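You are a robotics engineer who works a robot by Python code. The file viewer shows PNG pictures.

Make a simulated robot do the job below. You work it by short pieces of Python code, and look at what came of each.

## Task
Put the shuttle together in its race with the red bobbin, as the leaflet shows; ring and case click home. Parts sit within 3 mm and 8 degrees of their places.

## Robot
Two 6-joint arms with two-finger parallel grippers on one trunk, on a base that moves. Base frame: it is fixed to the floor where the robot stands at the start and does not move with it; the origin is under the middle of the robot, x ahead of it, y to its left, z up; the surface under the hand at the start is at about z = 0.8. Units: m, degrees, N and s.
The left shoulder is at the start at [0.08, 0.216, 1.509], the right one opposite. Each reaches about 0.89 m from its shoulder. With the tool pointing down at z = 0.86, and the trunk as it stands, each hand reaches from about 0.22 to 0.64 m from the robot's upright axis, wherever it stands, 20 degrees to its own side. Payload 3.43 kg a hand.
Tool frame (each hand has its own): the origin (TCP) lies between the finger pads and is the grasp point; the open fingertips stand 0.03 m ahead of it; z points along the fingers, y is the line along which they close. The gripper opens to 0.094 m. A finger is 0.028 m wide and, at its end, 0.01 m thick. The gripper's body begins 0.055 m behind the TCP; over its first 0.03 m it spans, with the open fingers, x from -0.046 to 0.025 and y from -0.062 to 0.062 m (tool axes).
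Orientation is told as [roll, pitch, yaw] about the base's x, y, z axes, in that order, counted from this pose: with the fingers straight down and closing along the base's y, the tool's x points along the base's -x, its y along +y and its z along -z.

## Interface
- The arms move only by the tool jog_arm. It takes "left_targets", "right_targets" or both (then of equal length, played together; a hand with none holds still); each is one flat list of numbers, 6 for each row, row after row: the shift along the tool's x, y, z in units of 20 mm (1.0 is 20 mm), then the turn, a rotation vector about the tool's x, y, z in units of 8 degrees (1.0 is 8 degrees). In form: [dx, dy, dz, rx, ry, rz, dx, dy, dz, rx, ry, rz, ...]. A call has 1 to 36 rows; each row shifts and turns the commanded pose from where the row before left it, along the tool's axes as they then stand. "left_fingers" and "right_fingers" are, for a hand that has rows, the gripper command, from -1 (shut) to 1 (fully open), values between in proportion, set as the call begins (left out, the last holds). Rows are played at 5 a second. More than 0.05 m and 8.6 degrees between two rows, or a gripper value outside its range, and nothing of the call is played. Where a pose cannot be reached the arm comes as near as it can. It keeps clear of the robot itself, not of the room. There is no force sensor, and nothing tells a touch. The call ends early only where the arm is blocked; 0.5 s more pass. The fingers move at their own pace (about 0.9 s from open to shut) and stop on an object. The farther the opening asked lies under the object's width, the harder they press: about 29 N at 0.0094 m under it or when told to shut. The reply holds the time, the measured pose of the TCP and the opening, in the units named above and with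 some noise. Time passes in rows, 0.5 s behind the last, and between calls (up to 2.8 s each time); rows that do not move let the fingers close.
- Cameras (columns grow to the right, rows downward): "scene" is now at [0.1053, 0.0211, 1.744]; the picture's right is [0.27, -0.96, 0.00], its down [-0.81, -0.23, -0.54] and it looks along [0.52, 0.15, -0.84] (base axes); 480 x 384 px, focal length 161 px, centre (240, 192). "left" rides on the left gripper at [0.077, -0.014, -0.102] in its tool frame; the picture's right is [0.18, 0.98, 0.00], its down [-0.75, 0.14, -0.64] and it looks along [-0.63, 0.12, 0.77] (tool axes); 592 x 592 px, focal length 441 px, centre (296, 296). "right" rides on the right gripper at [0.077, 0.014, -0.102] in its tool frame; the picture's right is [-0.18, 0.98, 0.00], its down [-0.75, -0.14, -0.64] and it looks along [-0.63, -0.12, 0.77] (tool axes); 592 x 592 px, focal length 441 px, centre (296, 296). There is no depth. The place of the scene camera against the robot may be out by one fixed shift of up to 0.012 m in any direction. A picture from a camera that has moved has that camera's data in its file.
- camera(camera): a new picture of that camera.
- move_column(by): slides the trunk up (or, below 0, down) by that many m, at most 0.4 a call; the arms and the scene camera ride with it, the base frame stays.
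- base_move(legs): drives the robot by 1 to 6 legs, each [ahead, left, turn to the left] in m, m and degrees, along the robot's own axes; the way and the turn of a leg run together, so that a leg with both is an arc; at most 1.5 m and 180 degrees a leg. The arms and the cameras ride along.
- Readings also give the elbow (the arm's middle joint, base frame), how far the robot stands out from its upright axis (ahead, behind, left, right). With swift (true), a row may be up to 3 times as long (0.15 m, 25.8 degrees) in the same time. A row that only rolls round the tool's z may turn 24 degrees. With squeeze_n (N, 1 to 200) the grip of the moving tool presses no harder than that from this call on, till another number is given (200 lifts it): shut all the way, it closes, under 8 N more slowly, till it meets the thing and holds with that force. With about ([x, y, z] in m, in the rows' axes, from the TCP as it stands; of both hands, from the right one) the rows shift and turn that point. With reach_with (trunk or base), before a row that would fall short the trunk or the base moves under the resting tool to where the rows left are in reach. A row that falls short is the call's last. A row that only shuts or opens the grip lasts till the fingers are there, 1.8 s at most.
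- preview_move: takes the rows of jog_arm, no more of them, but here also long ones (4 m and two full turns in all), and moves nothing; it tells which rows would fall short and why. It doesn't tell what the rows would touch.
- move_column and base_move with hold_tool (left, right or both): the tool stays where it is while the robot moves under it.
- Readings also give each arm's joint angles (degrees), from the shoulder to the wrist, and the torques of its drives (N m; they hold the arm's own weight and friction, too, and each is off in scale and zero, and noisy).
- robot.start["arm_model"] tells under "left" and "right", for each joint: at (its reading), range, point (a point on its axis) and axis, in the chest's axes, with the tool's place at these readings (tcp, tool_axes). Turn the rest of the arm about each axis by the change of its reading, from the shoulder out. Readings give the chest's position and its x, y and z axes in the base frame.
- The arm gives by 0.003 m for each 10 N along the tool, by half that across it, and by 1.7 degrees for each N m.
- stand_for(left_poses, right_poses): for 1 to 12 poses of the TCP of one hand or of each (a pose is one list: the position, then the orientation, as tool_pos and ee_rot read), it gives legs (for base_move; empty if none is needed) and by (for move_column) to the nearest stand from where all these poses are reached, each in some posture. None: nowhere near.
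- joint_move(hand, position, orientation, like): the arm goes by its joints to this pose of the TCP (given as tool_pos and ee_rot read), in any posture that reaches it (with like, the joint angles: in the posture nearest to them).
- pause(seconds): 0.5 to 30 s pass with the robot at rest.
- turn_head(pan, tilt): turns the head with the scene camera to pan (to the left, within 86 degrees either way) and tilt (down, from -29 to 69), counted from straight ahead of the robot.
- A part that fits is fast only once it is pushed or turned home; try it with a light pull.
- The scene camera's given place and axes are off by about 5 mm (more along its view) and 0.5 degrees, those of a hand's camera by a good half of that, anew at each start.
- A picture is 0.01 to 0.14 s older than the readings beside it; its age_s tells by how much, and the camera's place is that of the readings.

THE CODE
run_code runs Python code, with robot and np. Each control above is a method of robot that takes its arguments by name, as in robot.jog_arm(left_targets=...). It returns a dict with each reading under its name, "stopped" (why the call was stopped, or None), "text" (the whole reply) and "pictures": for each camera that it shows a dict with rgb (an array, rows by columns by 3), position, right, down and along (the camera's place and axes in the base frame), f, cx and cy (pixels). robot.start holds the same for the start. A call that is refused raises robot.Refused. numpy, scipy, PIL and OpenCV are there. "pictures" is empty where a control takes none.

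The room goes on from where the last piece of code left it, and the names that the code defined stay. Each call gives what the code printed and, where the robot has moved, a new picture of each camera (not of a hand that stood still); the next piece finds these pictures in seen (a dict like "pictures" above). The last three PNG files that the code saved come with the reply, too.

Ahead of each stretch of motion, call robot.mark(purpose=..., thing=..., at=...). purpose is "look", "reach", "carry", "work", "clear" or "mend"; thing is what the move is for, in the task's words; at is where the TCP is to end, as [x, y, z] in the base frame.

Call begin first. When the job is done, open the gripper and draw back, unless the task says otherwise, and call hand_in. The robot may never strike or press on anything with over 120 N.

Request:
begin()

```text
The code runs in /workdir/runs/start0.
clock: 0.0
left_tool_pos: [0.4654, 0.3516, 1.0486]
left_ee_rot: [0.0, 0.0, 0.0]
left_opening: 0.0939
left_joint angles: [19.4, 10.7, 0.0, 103.0, 0.0, -113.6, -19.4]
left_joint torques: [0.49, 13.42, -0.28, 8.65, 0.01, -0.02, -0.09]
left_elbow: [0.1768, 0.2501, 1.1566]
right_tool_pos: [0.4539, -0.0859, 1.0474]
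right_ee_rot: [0.0, -0.1, 0.0]
right_opening: 0.094
right_joint angles: [-19.2, 8.5, 0.0, 105.9, 0.0, -114.3, 19.2]
right_joint torques: [-0.8, 10.67, -0.12, 4.51, 0.07, -0.09, -0.05]
right_elbow: [0.1664, -0.1862, 1.1581]
trunk travel left (down, up): [-0.84, 0.0]
robot x, y, heading: [0.0002, -0.0027, 0.0]
stands out: [0.516, 0.332, 0.414, 0.305]
chest position: [-0.0004, -0.0015, 1.5068]
chest axes: [[1.0, 0.0, -0.0002], [0.0, 1.0, -0.0001], [0.0002, 0.0001, 1.0]]
head pan, tilt: [15.7, 57.4]
at 0 s; pictures: scene, right, left
```

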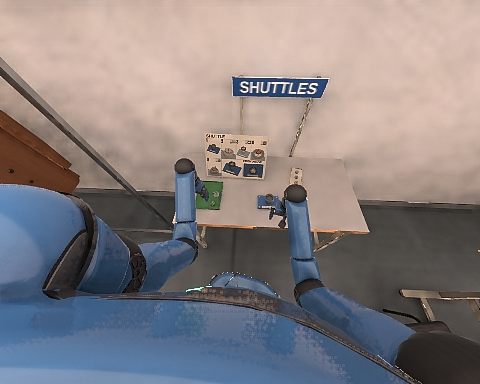

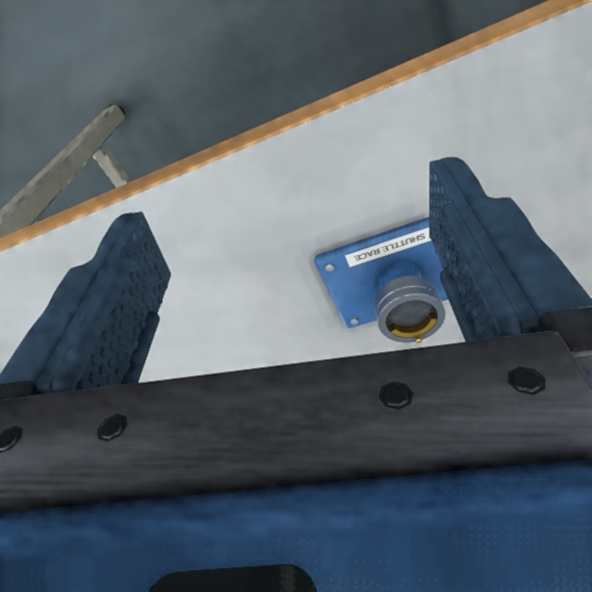

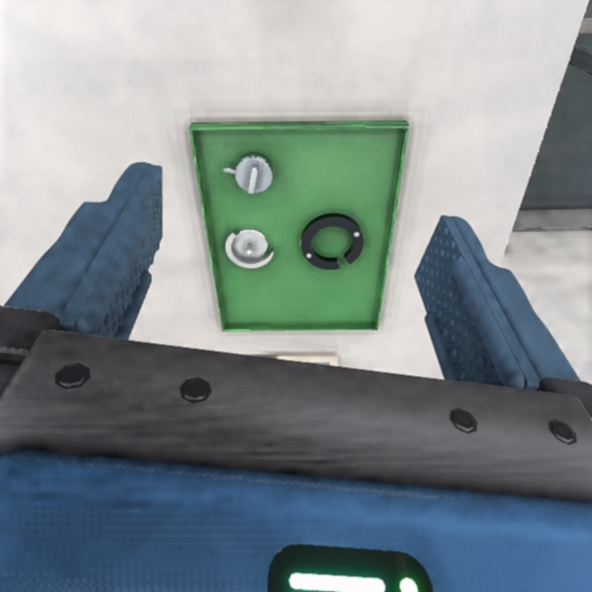

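```python
from PIL import Image
import cv2, json
print(robot.start.keys())
P=robot.start['pictures']
for k,v in P.items():
    print(k,{a:(b if a!='rgb' else b.shape) for a,b in v.items()})
print(robot.start['arm_model'])
def crop(p,box,s,name):
    im=Image.fromarray(p['rgb'] if isinstance(p,dict) else p).crop(box)
    im=im.resize((int(im.width*s),int(im.height*s)),Image.BICUBIC); im.save(name)
crop(P['scene'],(170,120,330,240),7,'a.png')
crop(P['left'],(180,110,420,340),4,'b.png')
crop(P['right'],(300,200,480,360),5,'c.png')
```

```text
dict_keys(['stopped', 'text', 'clock', 'left_tool_pos', 'left_ee_rot', 'left_opening', 'left_joint angles', 'left_joint torques', 'left_elbow', 'right_tool_pos', 'right_ee_rot', 'right_opening', 'right_joint angles', 'right_joint torques', 'right_elbow', 'trunk travel left (down, up)', 'robot x, y, heading', 'stands out', 'chest position', 'chest axes', 'head pan, tilt', 'pictures', 'arm_model'])
scene {'position': array([0.1053, 0.0211, 1.744 ]), 'right': array([ 0.2701, -0.9628,  0.    ]), 'down': array([-0.8114, -0.2277, -0.5383]), 'along': array([ 0.5183,  0.1454, -0.8428]), 'f': 161.0, 'cx': 240.0, 'cy': 192.0, 'age_s': 0.049, 'rgb': (384, 480, 3)}
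right {'position': array([ 0.3759, -0.0722,  1.1487]), 'right': array([ 1.853e-01,  9.827e-01, -4.000e-04]), 'down': array([ 0.7533, -0.1418,  0.6422]), 'along': array([ 0.6311, -0.1194, -0.7666]), 'f': 441.0, 'cx': 296.0, 'cy': 296.0, 'age_s': 0.036, 'rgb': (592, 592, 3)}
left {'position': array([0.3889, 0.3382, 1.1505]), 'right': array([-0.1851,  0.9827,  0.0013]), 'down': array([0.7542, 0.1412, 0.6414]), 'along': array([ 0.6301,  0.1198, -0.7673]), 'f': 441.0, 'cx': 296.0, 'cy': 296.0, 'age_s': 0.049, 'rgb': (592, 592, 3)}
{'left': {'at': [19.41, 10.69, 0.0, 102.95, 0.0, -113.65, -19.41], 'range': [[-107.0, 107.0], [-66.0, 124.0], [0.0, 0.0], [2.0, 147.0], [-164.0, 164.0], [-115.0, 115.0], [-172.0, 172.0]], 'point': [[0.0797, 0.2155, 0.1021], [0.0797, 0.2156, 0.0002], [0.0987, 0.2223, -0.1066], [0.1775, 0.25, -0.349], [0.2793, 0.2859, -0.3422], [0.4658, 0.3516, -0.2555], [0.4658, 0.3516, -0.3255]], 'axis': [[-0.0002, -0.0001, 1.0], [0.3324, -0.9432, 0.0], [0.0, 0.0, 0.0], [0.3324, -0.9432, 0.0], [-0.8639, -0.3044, -0.4012], [0.3324, -0.9431, 0.0], [-0.0001, -0.0001, 1.0]], 'slides': [False, False, False, False, False, False, False], 'tcp': [0.4659, 0.3516, -0.4605], 'tool_axes': [[-1.0, 0.0, -0.0001], [0.0, 1.0, 0.0001], [0.0001, 0.0001, -1.0]]}, 'right': {'at': [-19.18, 8.47, 0.0, 105.89, 0.0, -114.35, 19.18], 'range': [[-107.0, 107.0], [-66.0, 124.0], [0.0, 0.0], [2.0, 147.0], [-164.0, 164.0], [-115.0, 115.0], [-172.0, 172.0]], 'point': [[0.0797, -0.2157, 0.1021], [0.0797, -0.2157, 0.0002], [0.0948, -0.2104, -0.1073], [0.1647, -0.1861, -0.3528], [0.2666, -0.1507, -0.3446], [0.4524, -0.0861, -0.2555], [0.4524, -0.0861, -0.3255]], 'axis': [[0.0002, 0.0001, -1.0], [0.3286, -0.9445, 0.0], [0.0, 0.0, 0.0], [0.3286, -0.9445, 0.0], [0.8604, 0.2993, 0.4125], [0.3285, -0.9445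, 0.0001], [0.0003, 0.0, -1.0]], 'slides': [False, False, False, False, False, False, False], 'tcp': [0.4524, -0.0861, -0.4605], 'tool_axes': [[-1.0, 0.0, -0.0003], [0.0, 1.0, 0.0], [0.0003, 0.0, -1.0]]}}
at 0 s; pictures: a.png, b.png, c.png
```

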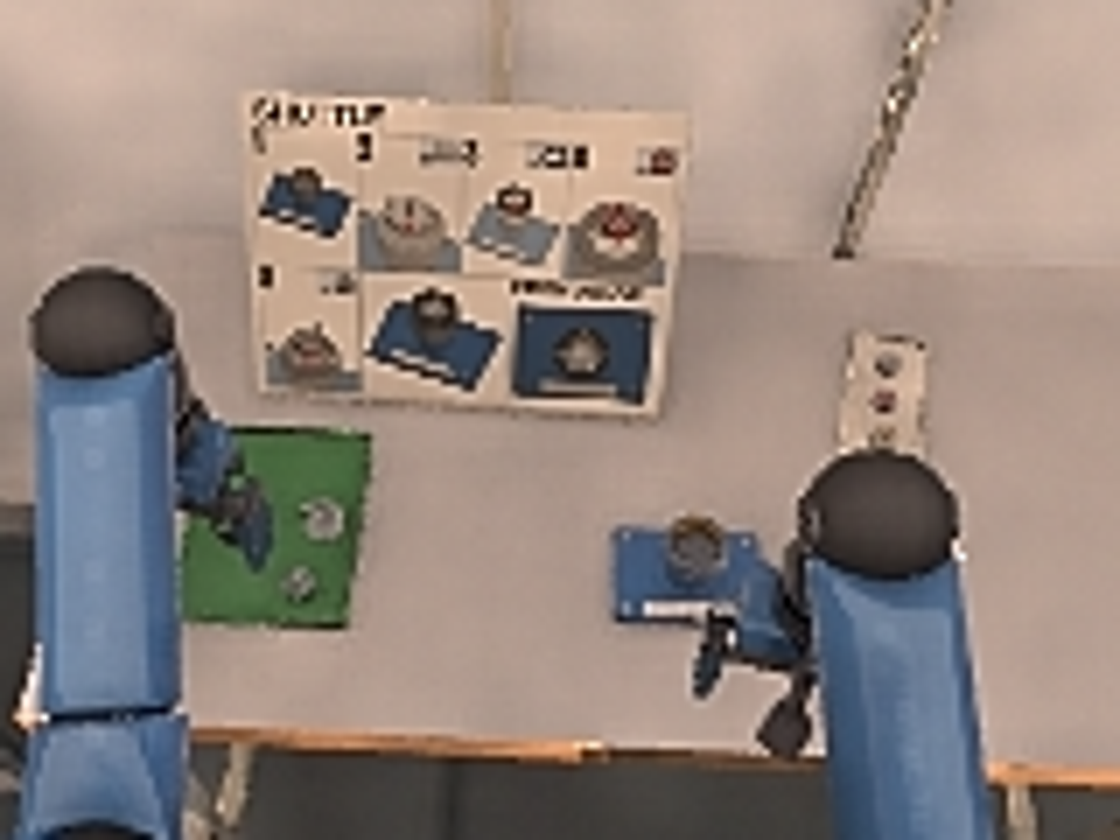

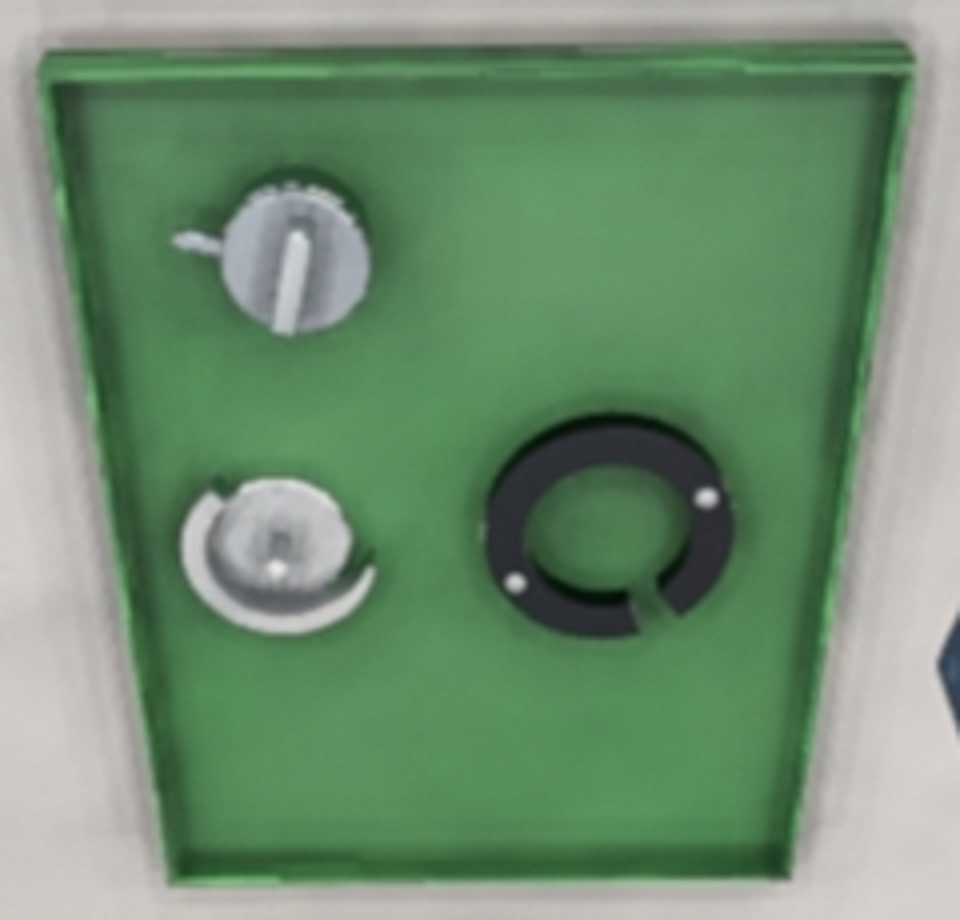

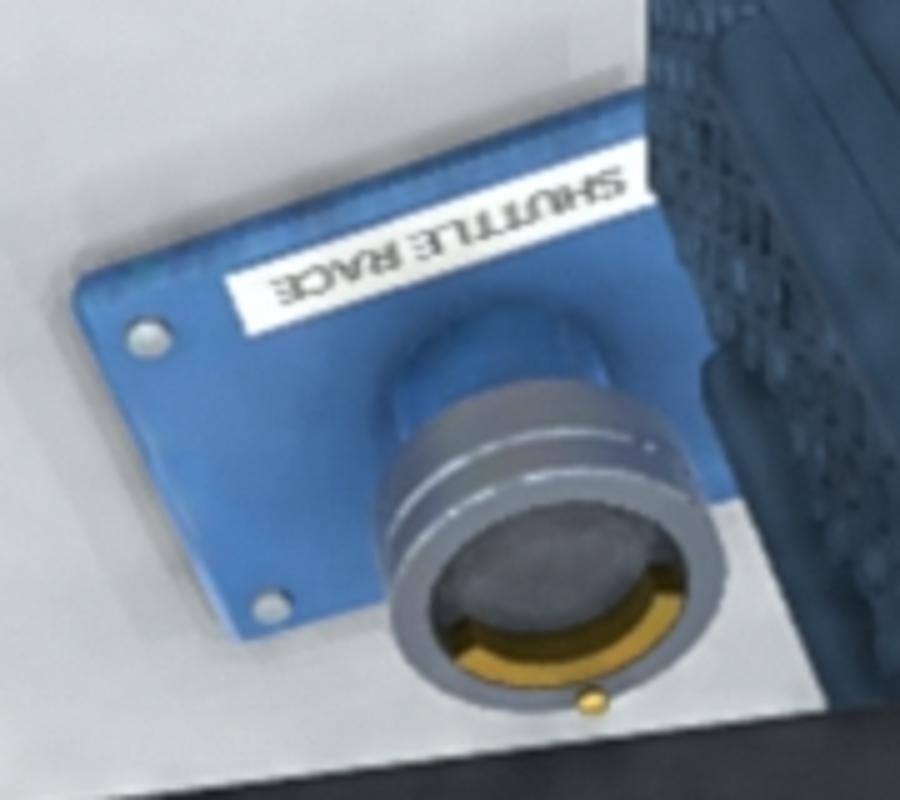

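```python
from scipy.spatial.transform import Rotation as Rot
R0=np.diag([-1.,1,-1])
def ray(p,u,v):
    d=p['along']+p['right']*(u-p['cx'])/p['f']+p['down']*(v-p['cy'])/p['f']
    return d/np.linalg.norm(d)
def onz(p,u,v,z):
    d=ray(p,u,v); return p['position']+d*(z-p['position'][2])/d[2]
def proj(p,X):
    d=np.asarray(X)-p['position']; w=d@p['along']
    return np.stack([p['cx']+p['f']*(d@p['right'])/w,p['cy']+p['f']*(d@p['down'])/w],-1)
def tri(obs):
    A=np.zeros((3,3));b=np.zeros(3)
    for p,u,v in obs:
        d=ray(p,u,v);M=np.eye(3)-np.outer(d,d);A+=M;b+=M@p['position']
    X=np.linalg.solve(A,b)
    return X,[np.round(proj(p,X)-[u,v],1) for p,u,v in obs]
np.set_printoptions(precision=4,suppress=True,linewidth=160)
S=P['scene'];L=P['left'];Rr=P['right']
def sc(x,y): return 170+x/7,120+y/7
for n,(x,y) in dict(leafBL=(258,395),leafBR=(660,418),trayTR=(372,435),trayBR=(348,628),hook=(322,520),case=(298,585),plateTL=(615,527),plateBL=(617,622),race=(695,545),bob1=(887,363),bob2=(883,400),bob3=(880,437),tableF1=(200,735),tableF2=(1100,775),tableB=(1100,268)).items():
    print(n,onz(S,*sc(x,y),0.8))
for n,(u,v) in dict(case=(254,175),hook=(250,248),ring=(332,241),t1=(191,124),t2=(408,122),t3=(378,329),t4=(222,330)).items():
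    print(n,onz(L,u,v,0.805))
for n,(u,v) in dict(c1=(315,258),c2=(349,328),edge1=(0,240),edge2=(560,0)).items():
    print(n,onz(Rr,u,v,0.805))
print(tri([(S,*sc(695,545)),(Rr,411,318)]))
print(tri([(S,*sc(322,520)),(L,250,248)]))
print(tri([(S,*sc(298,585)),(L,254,175)]))
print(tri([(S,*sc(372,435)),(L,222,330)]))
print(tri([(S,*sc(348,628)),(L,191,124)]))
ims=[robot.camera(camera='scene')['pictures']['scene']['rgb'].astype(float) for i in range(6)]
crop(np.mean(ims,0).astype(np.uint8),(195,125,280,190),13,'a.png')
```

```text
leafBL [0.7514 0.4576 0.8   ]
leafBR [0.8365 0.0418 0.8   ]
trayTR [0.7344 0.3243 0.8   ]
trayBR [0.5187 0.274  0.8   ]
hook [0.6231 0.3382 0.8   ]
case [0.5486 0.3349 0.8   ]
plateTL [0.6932 0.0587 0.8   ]
plateBL [0.5922 0.0348 0.8   ]
race [ 0.6941 -0.0205  0.8   ]
bob1 [ 0.9757 -0.1801  0.8   ]
bob2 [ 0.9234 -0.1804  0.8   ]
bob3 [ 0.8737 -0.1818  0.8   ]
tableF1 [0.3851 0.3643 0.8   ]
tableF2 [ 0.561  -0.3969  0.8   ]
tableB [ 1.1842 -0.4031  0.8   ]
case [0.5503 0.3336 0.805 ]
hook [0.623 0.339 0.805]
ring [0.6013 0.4126 0.805 ]
t1 [0.5179 0.2807 0.805 ]
t2 [0.4856 0.4444 0.805 ]
t3 [0.7022 0.4886 0.805 ]
t4 [0.735  0.3217 0.805 ]
c1 [ 0.616  -0.0993  0.805 ]
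c2 [ 0.7139 -0.0777  0.805 ]
edge1 [ 0.5425 -0.3807  0.805 ]
edge2 [0.4437 0.0896 0.805 ]
(array([ 0.6604, -0.0193,  0.8559]), [array([ 0.2, -0.1]), array([ 1.2, -1.2])])
(array([0.6241, 0.3386, 0.801 ]), [array([-0. , -0.2]), array([-0.2, -1.5])])
(array([0.5484, 0.3336, 0.8047]), [array([ 0.1, -0.3]), array([ 0.4, -2.3])])
(array([0.7281, 0.3215, 0.8108]), [array([-0. , -0.1]), array([-0.3, -0.8])])
(array([0.5248, 0.2777, 0.7863]), [array([ 0., -0.]), array([ 0.1, -0.1])])
at 0 s; pictures: a.png
```

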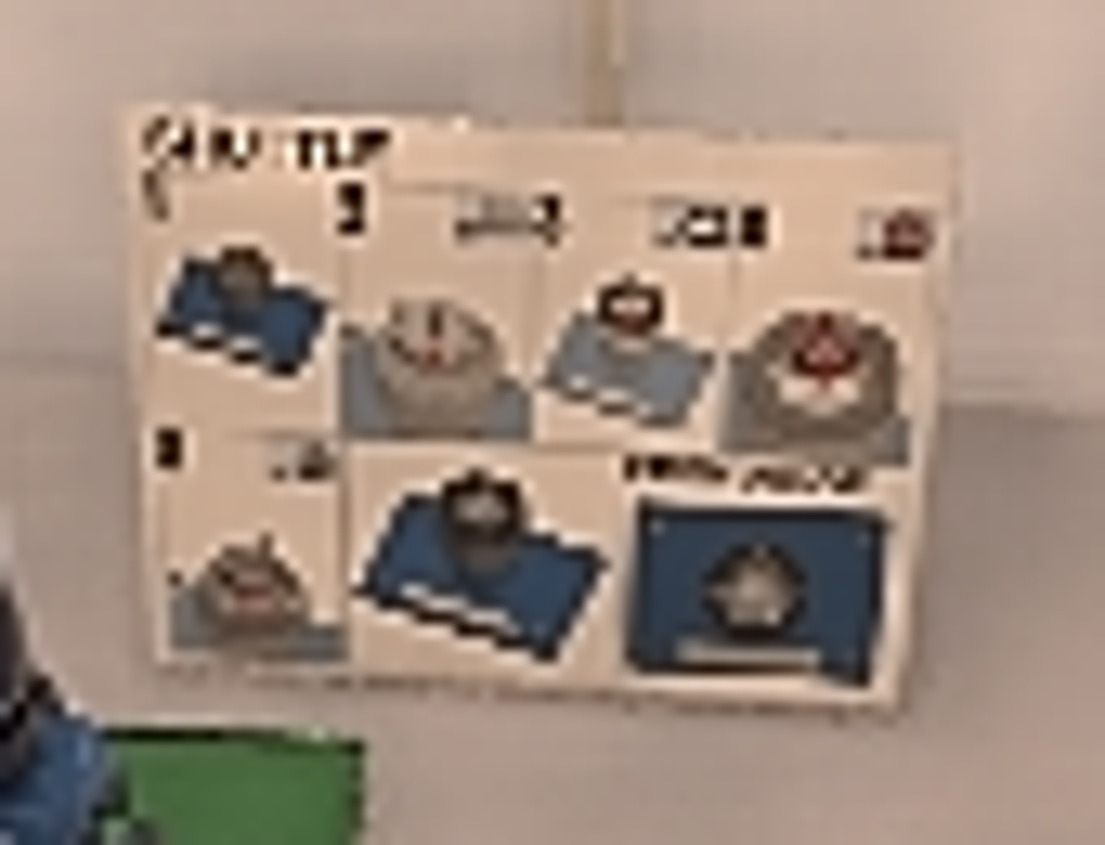

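```python
AM=robot.start['arm_model']
def fk(hand,q,chest=None):
    m=AM[hand]; R=np.eye(3); t=np.zeros(3); pts=[]
    for i in range(7):
        a=np.array(m['axis'][i]);p=np.array(m['point'][i])
        pts.append(R@p+t)
        if np.linalg.norm(a)<.5: continue
        Ri=Rot.from_rotvec(a/np.linalg.norm(a)*np.radians(q[i]-m['at'][i])).as_matrix()
        t=R@(p-Ri@p)+t; R=R@Ri
    return R@np.array(m['tcp'])+t, R@np.array(m['tool_axes']).T, pts
def RfromE(e): return Rot.from_euler('xyz',e,degrees=True).as_matrix()@R0
def EfromR(R): return Rot.from_matrix(R@R0).as_euler('xyz',degrees=True)
print(onz(S,240,272,0.3),onz(S,240,272,0.5),onz(S,240,272,0.8),onz(S,240,272,1.0))
lp=[[0.623,0.339,0.815,0,0,-60],[0.601,0.413,0.815,0,0,30],[0.55,0.334,0.82,0,0,-40],[0.66,-0.02,0.87,0,0,12],[0.66,-0.02,0.95,0,0,12]]
rp=[[0.915,-0.18,0.82,0,0,12],[0.915,-0.18,0.92,0,0,12],[0.66,-0.02,0.87,0,0,12]]
r=robot.stand_for(left_poses=lp,right_poses=rp);print(r)
r=robot.stand_for(left_poses=lp);print(r)
crop(S,(170,200,340,310),6,'a.png')
```

```text
[0.255  0.0631 0.3   ] [0.2343 0.0572 0.5   ] [0.2032 0.0485 0.8   ] [0.1824 0.0427 1.    ]
{'stopped': None, 'text': 'legs: None\nby: None', 'legs': None, 'by': None, 'pictures': {}}
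{'stopped': None, 'text': 'legs: [[0.15, 0.0, 0.0], [0.0, 0.0, -15.0]]\nby: -0.1', 'legs': [[0.15, 0.0, 0.0], [0.0, 0.0, -15.0]], 'by': -0.1, 'pictures': {}}
at 0 s; pictures: scene, a.png
```

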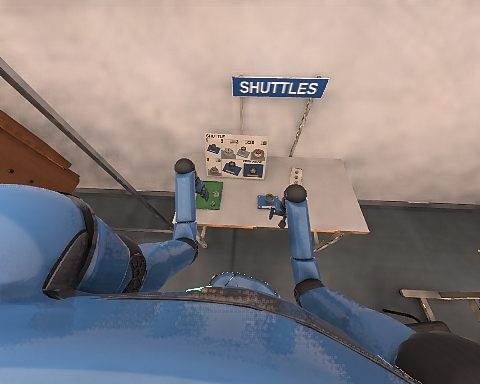

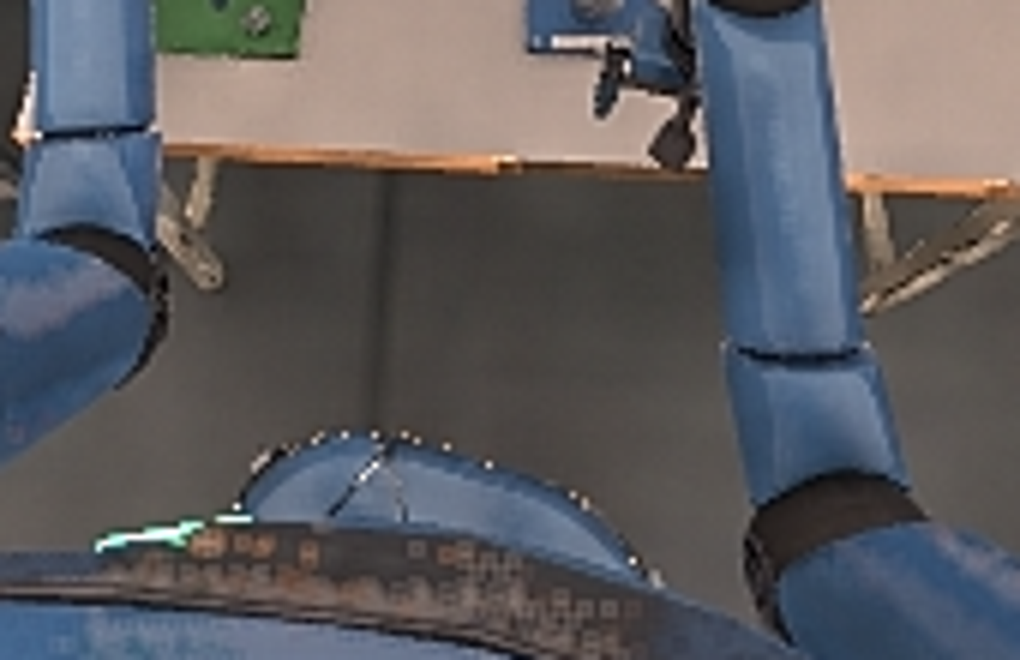

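```python
from scipy.optimize import least_squares
print(onz(S,170+212/6,200+283/6,0),onz(S,170+868/6,200+305/6,0))
IDX=[0,1,3,4,5,6]
def ik(hand,p,R,q0=None):
    m=AM[hand]; q0=np.array(m['at'] if q0 is None else q0,float)
    lo=np.array(m['range'])[IDX,0];hi=np.array(m['range'])[IDX,1]
    def f(x):
        q=np.zeros(7);q[IDX]=x;a,b,_=fk(hand,q)
        return np.r_[(a-p)*10,Rot.from_matrix(b@R.T).as_rotvec()]
    s=least_squares(f,np.clip(q0[IDX],lo+1e-3,hi-1e-3),bounds=(lo,hi),max_nfev=60,x_scale=30)
    q=np.zeros(7);q[IDX]=s.x
    return q,np.linalg.norm(s.fun)
def Rz(a): return Rot.from_euler('z',a,degrees=True).as_matrix()
def ikw(hand,p,e,base,zc,q0=None):
    B=Rz(base[2]); return ik(hand,B.T@(np.array(p)-[base[0],base[1],zc]),B.T@RfromE(e),q0)
def down_ok(hand,p,base,zc):
    q,e=ikw(hand,p,[0,0,base[2]],base,zc); return e<2e-3 and q[3]>12
T=dict(hook=('left',[0.623,0.339]),ring=('left',[0.601,0.413]),case=('left',[0.55,0.334]),raceL=('left',[0.66,-0.02]),raceR=('right',[0.66,-0.02]),bob=('right',[0.915,-0.18]))
for base in [(0.18,0.04,0),(0.19,0.0,0),(0.19,0.0,12),(0.18,0.04,12)]:
    print(base)
    for n,(h,xy) in T.items():
        zs=(0.83,0.93) if 'race' not in n else (0.87,0.97)
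        print('  ',n,[round(zc,2) for zc in np.arange(1.507,1.15,-0.05) if all(down_ok(h,xy+[z],base,zc) for z in zs)])
```

```text
[0.4145 0.4875 0.    ] [ 0.6876 -0.6237  0.    ]
(0.18, 0.04, 0)
   hook [np.float64(1.51), np.float64(1.46), np.float64(1.41)]
   ring [np.float64(1.51), np.float64(1.46), np.float64(1.41)]
   case [np.float64(1.51), np.float64(1.46), np.float64(1.41)]
   raceL [np.float64(1.51), np.float64(1.46), np.float64(1.41)]
   raceR [np.float64(1.51), np.float64(1.46)]
   bob [np.float64(1.21), np.float64(1.16)]
(0.19, 0.0, 0)
   hook [np.float64(1.51), np.float64(1.46), np.float64(1.41)]
   ring [np.float64(1.51), np.float64(1.46), np.float64(1.41)]
   case [np.float64(1.51), np.float64(1.46), np.float64(1.41)]
   raceL [np.float64(1.51), np.float64(1.46), np.float64(1.41)]
   raceR [np.float64(1.51), np.float64(1.46)]
   bob [np.float64(1.26), np.float64(1.21), np.float64(1.16)]
(0.19, 0.0, 12)
   hook [np.float64(1.51), np.float64(1.46), np.float64(1.41)]
   ring [np.float64(1.51), np.float64(1.46), np.float64(1.41)]
   case [np.float64(1.51), np.float64(1.46), np.float64(1.41)]
   raceL [np.float64(1.51), np.float64(1.46), np.float64(1.41)]
   raceR [np.float64(1.51), np.float64(1.46)]
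   bob [np.float64(1.36), np.float64(1.31), np.float64(1.26)]
(0.18, 0.04, 12)
   hook [np.float64(1.51), np.float64(1.46), np.float64(1.41)]
   ring [np.float64(1.51), np.float64(1.46), np.float64(1.41)]
   case [np.float64(1.51), np.float64(1.46), np.float64(1.41)]
   raceL [np.float64(1.46), np.float64(1.41)]
   raceR [np.float64(1.51), np.float64(1.46)]
   bob [np.float64(1.31), np.float64(1.26)]
at 0 s; pictures: none, as the robot has not moved
```

```python
LOG=[]
def keep(r):
    global ST
    ST=r
    return r
def show(r):
    print({k:r[k] for k in r if k not in('pictures','text','chest axes','arm_model')})
robot.mark(purpose='reach',thing='shuttle parts in the tray',at=[0.575,0.43,1.049])
r=keep(robot.base_move(legs=[[0.185,-0.025,12]]));show(r);print(r['pictures'].keys())
```

```text
{'stopped': None, 'clock': 2.4, 'left_tool_pos': [0.5687, 0.4344, 1.0489], 'left_ee_rot': [0.0, -0.1, 12.1], 'left_opening': 0.0939, 'left_joint angles': [19.4, 10.7, 0.0, 102.9, 0.0, -113.7, -19.4], 'left_joint torques': [0.33, 13.07, -0.43, 8.99, 0.01, 0.07, -0.09], 'left_elbow': [0.3112, 0.2779, 1.1587], 'right_tool_pos': [0.6458, 0.0036, 1.0486], 'right_ee_rot': [-0.1, -0.1, 12.0], 'right_opening': 0.094, 'right_joint angles': [-19.2, 8.5, 0.0, 105.9, 0.0, -114.4, 19.2], 'right_joint torques': [-0.72, 10.63, -0.24, 4.45, -0.02, -0.03, -0.09], 'right_elbow': [0.3891, -0.1514, 1.1559], 'trunk travel left (down, up)': [-0.84, 0.0], 'robot x, y, heading': [0.1882, -0.006, 11.7], 'stands out': [0.514, 0.382, 0.414, 0.329], 'chest position': [0.184, -0.0065, 1.5077], 'head pan, tilt': [15.7, 57.4]}
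dict_keys([])
at 2 s; pictures: scene, right, left
```

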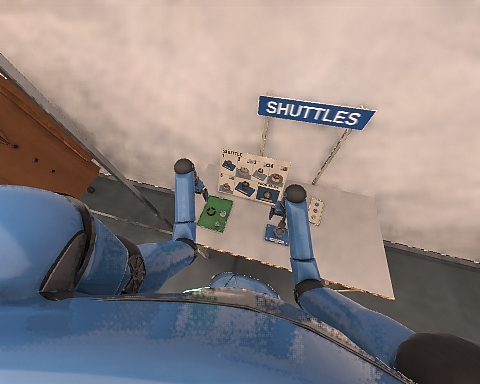

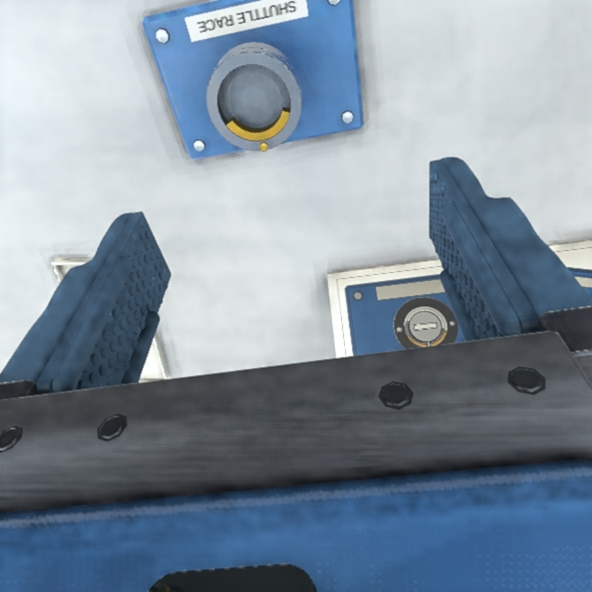

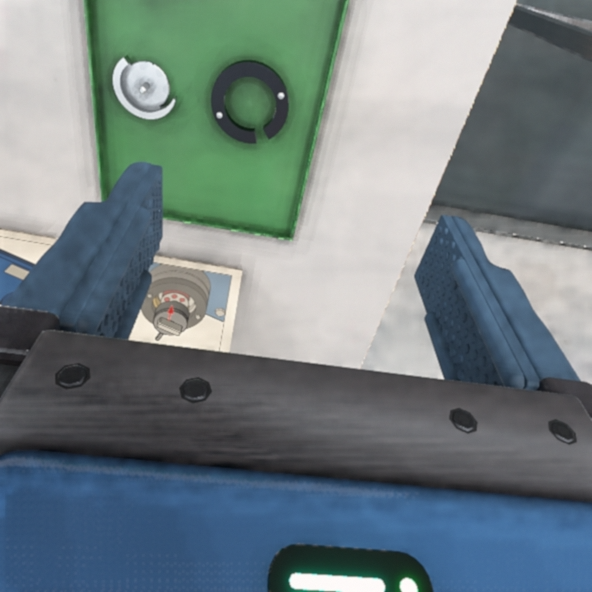

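```python
def avg(cam,n=5):
    ps=[robot.camera(camera=cam)['pictures'][cam] for i in range(n)]
    p=dict(ps[0]); p['rgb']=np.mean([q['rgb'].astype(float) for q in ps],0).round().astype(np.uint8)
    for k in('position','right','down','along'): p[k]=np.mean([q[k] for q in ps],0)
    p['spread']=np.std([q['position'] for q in ps],0)
    return p
L1=avg('left');R1=avg('right');S1=avg('scene')
print(L1['position'],L1['spread'],R1['position'],R1['spread'])
crop(L1,(100,40,300,160),6,'a.png')
crop(R1,(140,0,380,170),5,'b.png')
crop(R1,(360,270,480,360),9,'c.png')
```

```text
[0.4947 0.4037 1.1505] [0. 0. 0.] [0.5682 0.     1.1508] [0. 0. 0.]
at 2 s; pictures: a.png, b.png, c.png
```

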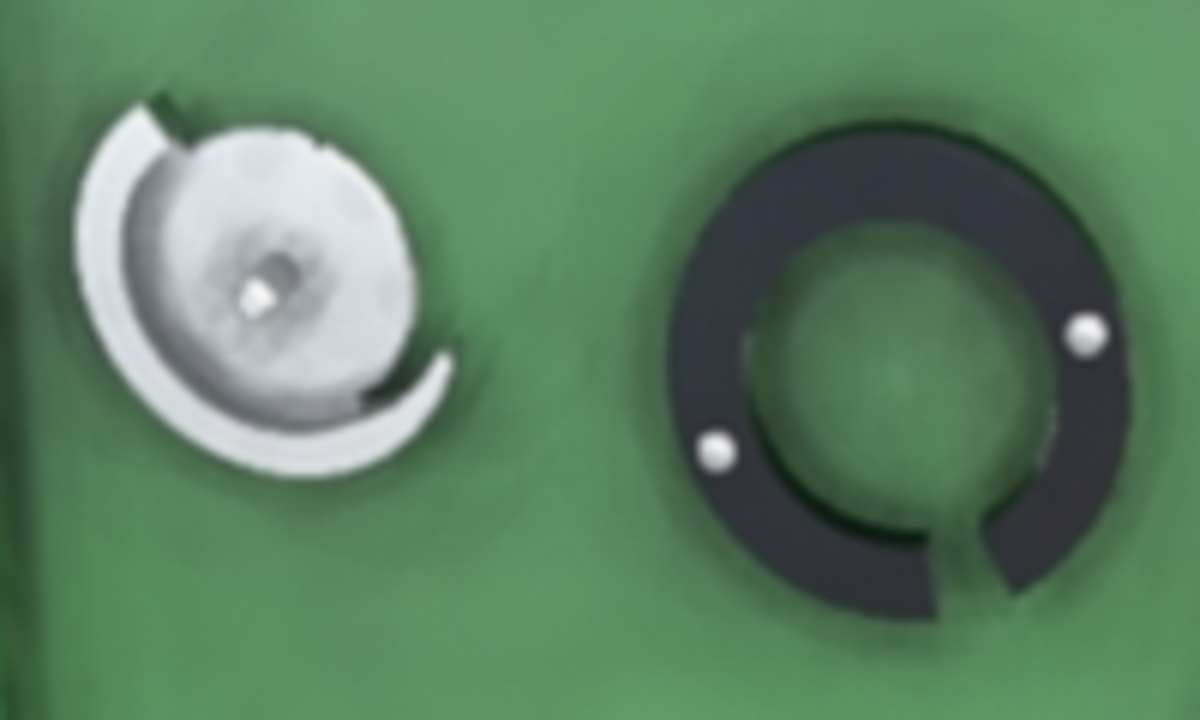

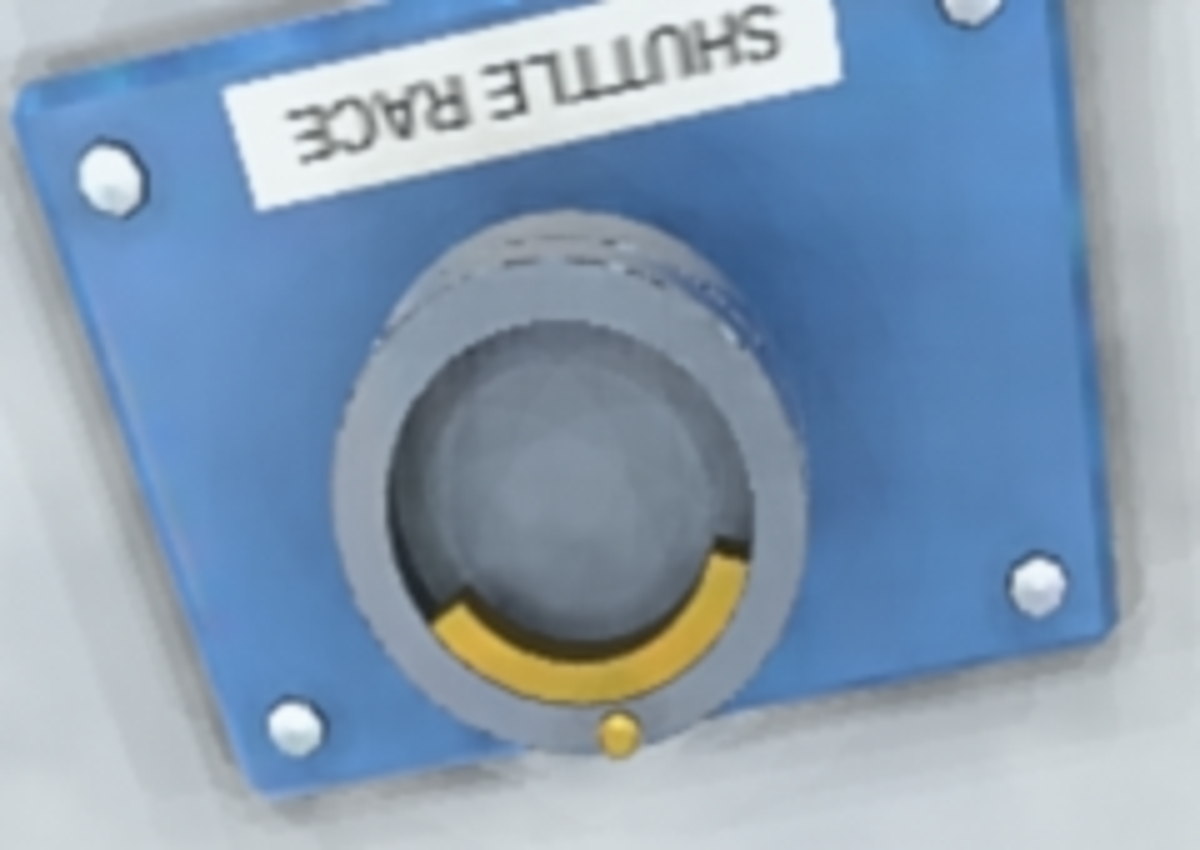

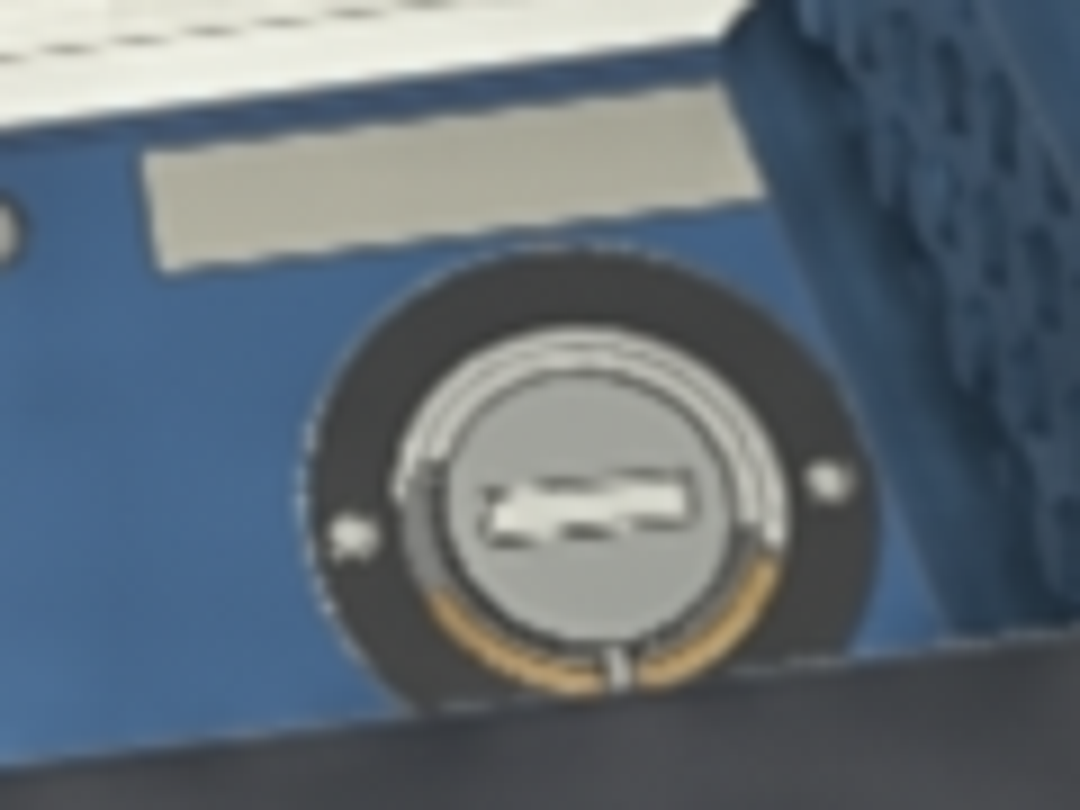

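```python
def pose(r,h): return np.array(r[h+'_tool_pos']),RfromE(r[h+'_ee_rot'])
def camrel(r,p,h):
    t,R=pose(r,h); C=np.array([p['right'],p['down'],p['along']]).T
    return R.T@(p['position']-t),R.T@C
CR={}
for h,p in(('left',L1),('right',R1)):
    print(camrel(robot.start,P[h],h)); CR[h]=camrel(ST,p,h); print(CR[h])
def simcam(h,t,R):
    c,C=CR[h];M=R@C
    return dict(position=t+R@c,right=M[:,0],down=M[:,1],along=M[:,2],f=441.,cx=296.,cy=296.)
print('hookstud',tri([(L,180+277/4,110+567/4),(L1,100+257/6,40+298/6)]))
print('dot1',tri([(L,180+515/4,110+582/4),(L1,100+716/6,40+451/6)]))
print('dot2',tri([(L,180+707/4,110+497/4),(L1,100+1086/6,40+334/6)]))
print('pin',tri([(Rr,300+592/5,200+700/5),(R1,140+619/5,735/5)]))
print('screw',tri([(Rr,300+148/5,200+338/5),(R1,140+112/5,180/5)]))
print('screw',tri([(Rr,300+270/5,200+606/5),(R1,140+296/5,727/5)]))
print('label',tri([(Rr,300+247/5,200+336/5),(R1,140+257/5,212/5)]))
leaf=np.array([[0.7514,0.4576,0.8],[0.8365,0.0418,0.8],[1.0025,0.076,1.05],[0.9175,0.492,1.05]])
for t,e in [([0.60,0.33,1.04],[0,-42,-14]),([0.58,0.33,1.04],[0,-42,-20]),([0.58,0.33,1.04],[0,-45,-26]),([0.58,0.33,1.04],[-8,-45,-14]),([0.58,0.33,1.04],[8,-45,-26])]:
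    print(t,e,proj(simcam('left',np.array(t),RfromE(e)),leaf).round().tolist(),ikw('left',t,e,(0.184,-0.0065,11.9),1.507))
```

```text
(array([ 0.0765, -0.0134, -0.1019]), array([[ 0.1851, -0.7542, -0.6301],
       [ 0.9827,  0.1412,  0.1198],
       [-0.0013, -0.6414,  0.7673]]))
(array([ 0.0786, -0.0145, -0.1017]), array([[ 0.1813, -0.7541, -0.6313],
       [ 0.9834,  0.1389,  0.1166],
       [-0.0002, -0.642 ,  0.7668]]))
(array([ 0.0778,  0.0137, -0.1014]), array([[-0.1853, -0.7544, -0.6298],
       [ 0.9827, -0.1418, -0.1194],
       [ 0.0007, -0.6409,  0.7677]]))
(array([ 0.0765,  0.0124, -0.1024]), array([[-0.1847, -0.7532, -0.6314],
       [ 0.9828, -0.143 , -0.1169],
       [-0.0023, -0.642 ,  0.7666]]))
hookstud (array([0.6173, 0.3385, 0.8199]), [array([-0.3,  0.2]), array([ 0.6, -0.2])])
dot1 (array([0.6157, 0.3929, 0.8137]), [array([-0.5,  0.2]), array([ 0.7, -0.2])])
dot2 (array([0.5854, 0.4303, 0.8136]), [array([-0.6,  0.2]), array([ 0.8, -0.2])])
pin (array([ 0.6791, -0.0173,  0.868 ]), [array([-0.9,  0.5]), array([ 1.2, -0.5])])
screw (array([ 0.6275, -0.0879,  0.8088]), [array([-0.8,  0.6]), array([ 1.2, -0.5])])
screw (array([ 0.7027, -0.0721,  0.8078]), [array([-0.7,  0.5]), array([ 1. , -0.4])])
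label (array([ 0.6311, -0.0691,  0.8078]), [array([-0.7,  0.5]), array([ 1. , -0.4])])
[0.6, 0.33, 1.04] [0, -42, -14] [[550.0, -4.0], [62.0, 60.0], [130.0, 331.0], [499.0, 373.0]] (array([ 17.8203, -10.4001,   0.    , 115.7063,  28.7126, -74.3354, -43.8135]), np.float64(2.5319925022355782e-14))
[0.58, 0.33, 1.04] [0, -42, -20] [[573.0, 4.0], [114.0, 92.0], [178.0, 338.0], [536.0, 378.0]] (array([ 21.8547, -11.3939,   0.    , 116.5994,  33.3249, -79.246 , -52.3855]), np.float64(9.284137091986683e-12))
[0.58, 0.33, 1.04] [0, -45, -26] [[629.0, -40.0], [152.0, 85.0], [219.0, 324.0], [586.0, 369.0]] (array([ 24.7454, -10.2059,   0.    , 114.1923,  39.4003, -81.7133, -60.5635]), np.float64(1.9284110345934203e-11))
[0.58, 0.33, 1.04] [-8, -45, -14] [[616.0, 13.0], [138.0, 56.0], [179.0, 310.0], [530.0, 389.0]] (array([ 24.812 , -10.6119,   0.    , 114.3061,  39.6718, -80.7864, -52.3785]), np.float64(1.846450392657577e-11))
[0.58, 0.33, 1.04] [8, -45, -26] [[559.0, -54.0], [90.0, 81.0], [183.0, 324.0], [541.0, 334.0]] (array([ 21.6404, -14.1341,   0.    , 117.3689,  34.0003, -72.4371, -57.592 ]), np.float64(3.9252028676833496e-10))
at 2 s; pictures: none, as the robot has not moved
```

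```python
CMD={h:pose(ST,h) for h in('left','right')}
def path_rows(start,wps,vmax=0.04,wmax=8.0,ease=True,n=None):
    # wps: list of (pos,R); rows along the polyline with eased ends
    pts=[start]+[(np.array(p,float),R) for p,R in wps]
    seg=[max(np.linalg.norm(b[0]-a[0])/vmax,np.degrees(Rot.from_matrix(a[1].T@b[1]).magnitude())/wmax,1e-6) for a,b in zip(pts,pts[1:])]
    tot=sum(seg);cum=np.r_[0,np.cumsum(seg)]
    if n is None: n=max(1,int(np.ceil(tot+(1.0 if ease and tot>1 else 0))))
    w=np.ones(n)
    if ease and n>2: w[0]=w[-1]=0.5
    s=np.cumsum(w)/w.sum()*tot
    rows=[];cur=start
    for x in s:
        i=min(np.searchsorted(cum,x-1e-9)-1,len(seg)-1);i=max(i,0);f=min(1,(x-cum[i])/seg[i]);a,b=pts[i],pts[i+1]
        p=a[0]+f*(b[0]-a[0]);R=a[1]@Rot.from_rotvec(f*Rot.from_matrix(a[1].T@b[1]).as_rotvec()).as_matrix()
        rows.append(np.r_[cur[1].T@(p-cur[0])/0.02,np.degrees(Rot.from_matrix(cur[1].T@R).as_rotvec())/8]);cur=(p,R)
    return np.array(rows),cur
def go(h,wps,fingers=None,preview=False,vmax=0.04,wmax=8.0,ease=True,n=None,hold=0,**kw):
    wps=[(p,RfromE(e) if np.shape(e)==(3,) else e) for p,e in wps]
    rows,end=path_rows(CMD[h],wps,vmax,wmax,ease,n)
    if hold: rows=np.vstack([rows,np.zeros((hold,6))])
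    a={h+'_targets':[float(x) for x in rows.ravel()]}
    if preview: 
        r=robot.preview_move(**a);print(len(rows),r['text']);return r
    if fingers is not None:a[h+'_fingers']=fingers
    r=keep(robot.jog_arm(**a,**kw));CMD[h]=end;rep(r,h);return r
def rep(r,h):
    t,R=pose(r,h)
    print(h,'t=%.1f'%r['clock'],'stopped',r['stopped'],'pos',t,'rot',r[h+'_ee_rot'],'open',r[h+'_opening'],'err mm',np.round((t-CMD[h][0])*1e3,1),'deg',np.round(np.degrees(Rot.from_matrix(R@CMD[h][1].T).as_rotvec()),1))
    print('   q',r[h+'_joint angles'],'tau',r[h+'_joint torques'],'chest',r['chest position'],'base',r['robot x, y, heading'])
def fo(w): return float(np.clip(w/0.094*2-1,-1,1))
W=[([0.575,0.335,1.05],[0,-41,-17])]
print(proj(simcam('left',np.array(W[0][0]),RfromE(W[0][1])),leaf).round().tolist())
pr=go('left',W,preview=True)
robot.mark(purpose='look',thing='leaflet',at=W[0][0])
r=go('left',W);print(r['pictures'].keys())
L2=avg('left');ST2=ST
Image.fromarray(L2['rgb'][:400]).rotate(180).resize((1480,1000),Image.BICUBIC).save('a.png')
```

```text
[[540.0, 13.0], [95.0, 85.0], [156.0, 334.0], [507.0, 369.0]]
8 every row is in reach
left t=4.4 stopped None pos [0.577  0.3377 1.0494] rot [0.2, -40.8, -17.1] open 0.0939 err mm [ 2.   2.7 -0.6] deg [0.2 0.1 0. ]
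   q [22.0, -12.1, 0.0, 119.4, 30.9, -80.3, -48.9] tau [0.42, 6.84, -0.23, 9.62, 0.55, 0.45, -0.03] chest [0.1875, -0.0061, 1.5085] base [0.1884, -0.006, 11.7]
dict_keys([])
at 4 s; pictures: scene, left, a.png
```

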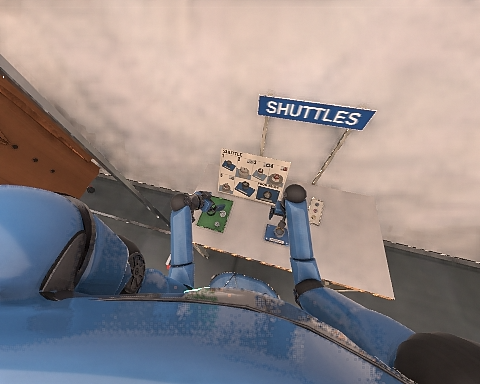

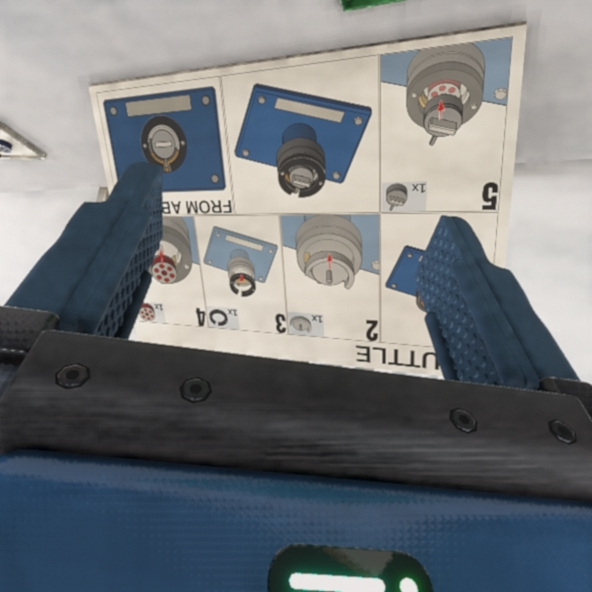

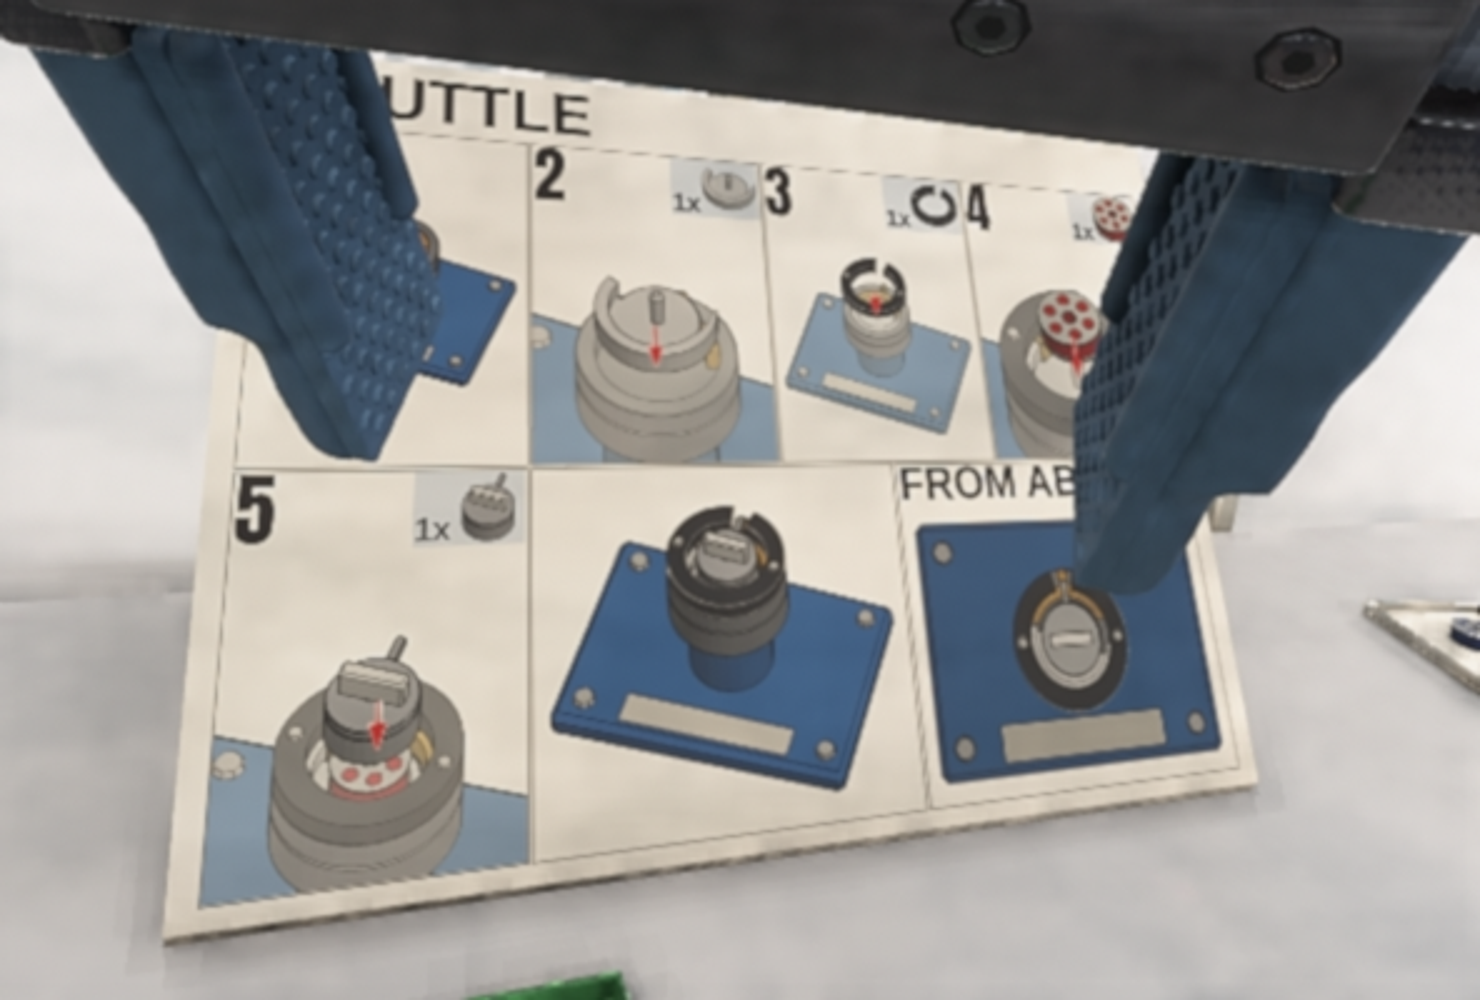

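```python
def rc(p,box,s,name):
    im=Image.fromarray(p['rgb']).crop(box).rotate(180)
    im.resize((int(im.width*s),int(im.height*s)),Image.LANCZOS).save(name)
rc(L2,(140,210,390,340),6,'a.png')
rc(L2,(375,30,525,215),6,'b.png')
rc(L2,(100,70,380,215),5.5,'c.png')
print(r['text'])
```

```text
clock: 4.4
left_tool_pos: [0.577, 0.3377, 1.0494]
left_ee_rot: [0.2, -40.8, -17.1]
left_opening: 0.0939
left_joint angles: [22.0, -12.1, 0.0, 119.4, 30.9, -80.3, -48.9]
left_joint torques: [0.42, 6.84, -0.23, 9.62, 0.55, 0.45, -0.03]
left_elbow: [0.1872, 0.2014, 1.1457]
right_tool_pos: [0.648, 0.004, 1.0473]
right_ee_rot: [-0.1, 0.0, 12.0]
right_opening: 0.094
right_joint angles: [-19.2, 8.5, 0.0, 105.8, 0.0, -114.3, 19.2]
right_joint torques: [-0.9, 10.62, -0.26, 4.36, -0.02, -0.05, -0.09]
right_elbow: [0.3891, -0.1514, 1.1559]
left joints allow a turn about the tool's z of: [120.0, -220.0]
trunk travel left (down, up): [-0.84, 0.0]
robot x, y, heading: [0.1884, -0.006, 11.7]
stands out: [0.505, 0.382, 0.379, 0.329]
chest position: [0.1875, -0.0061, 1.5085]
chest axes: [[0.9782, 0.2076, 0.0], [-0.2076, 0.9782, 0.0], [0.0, 0.0, 1.0]]
head pan, tilt: [15.7, 57.4]
at 4 s; pictures: a.png, b.png, c.png
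```

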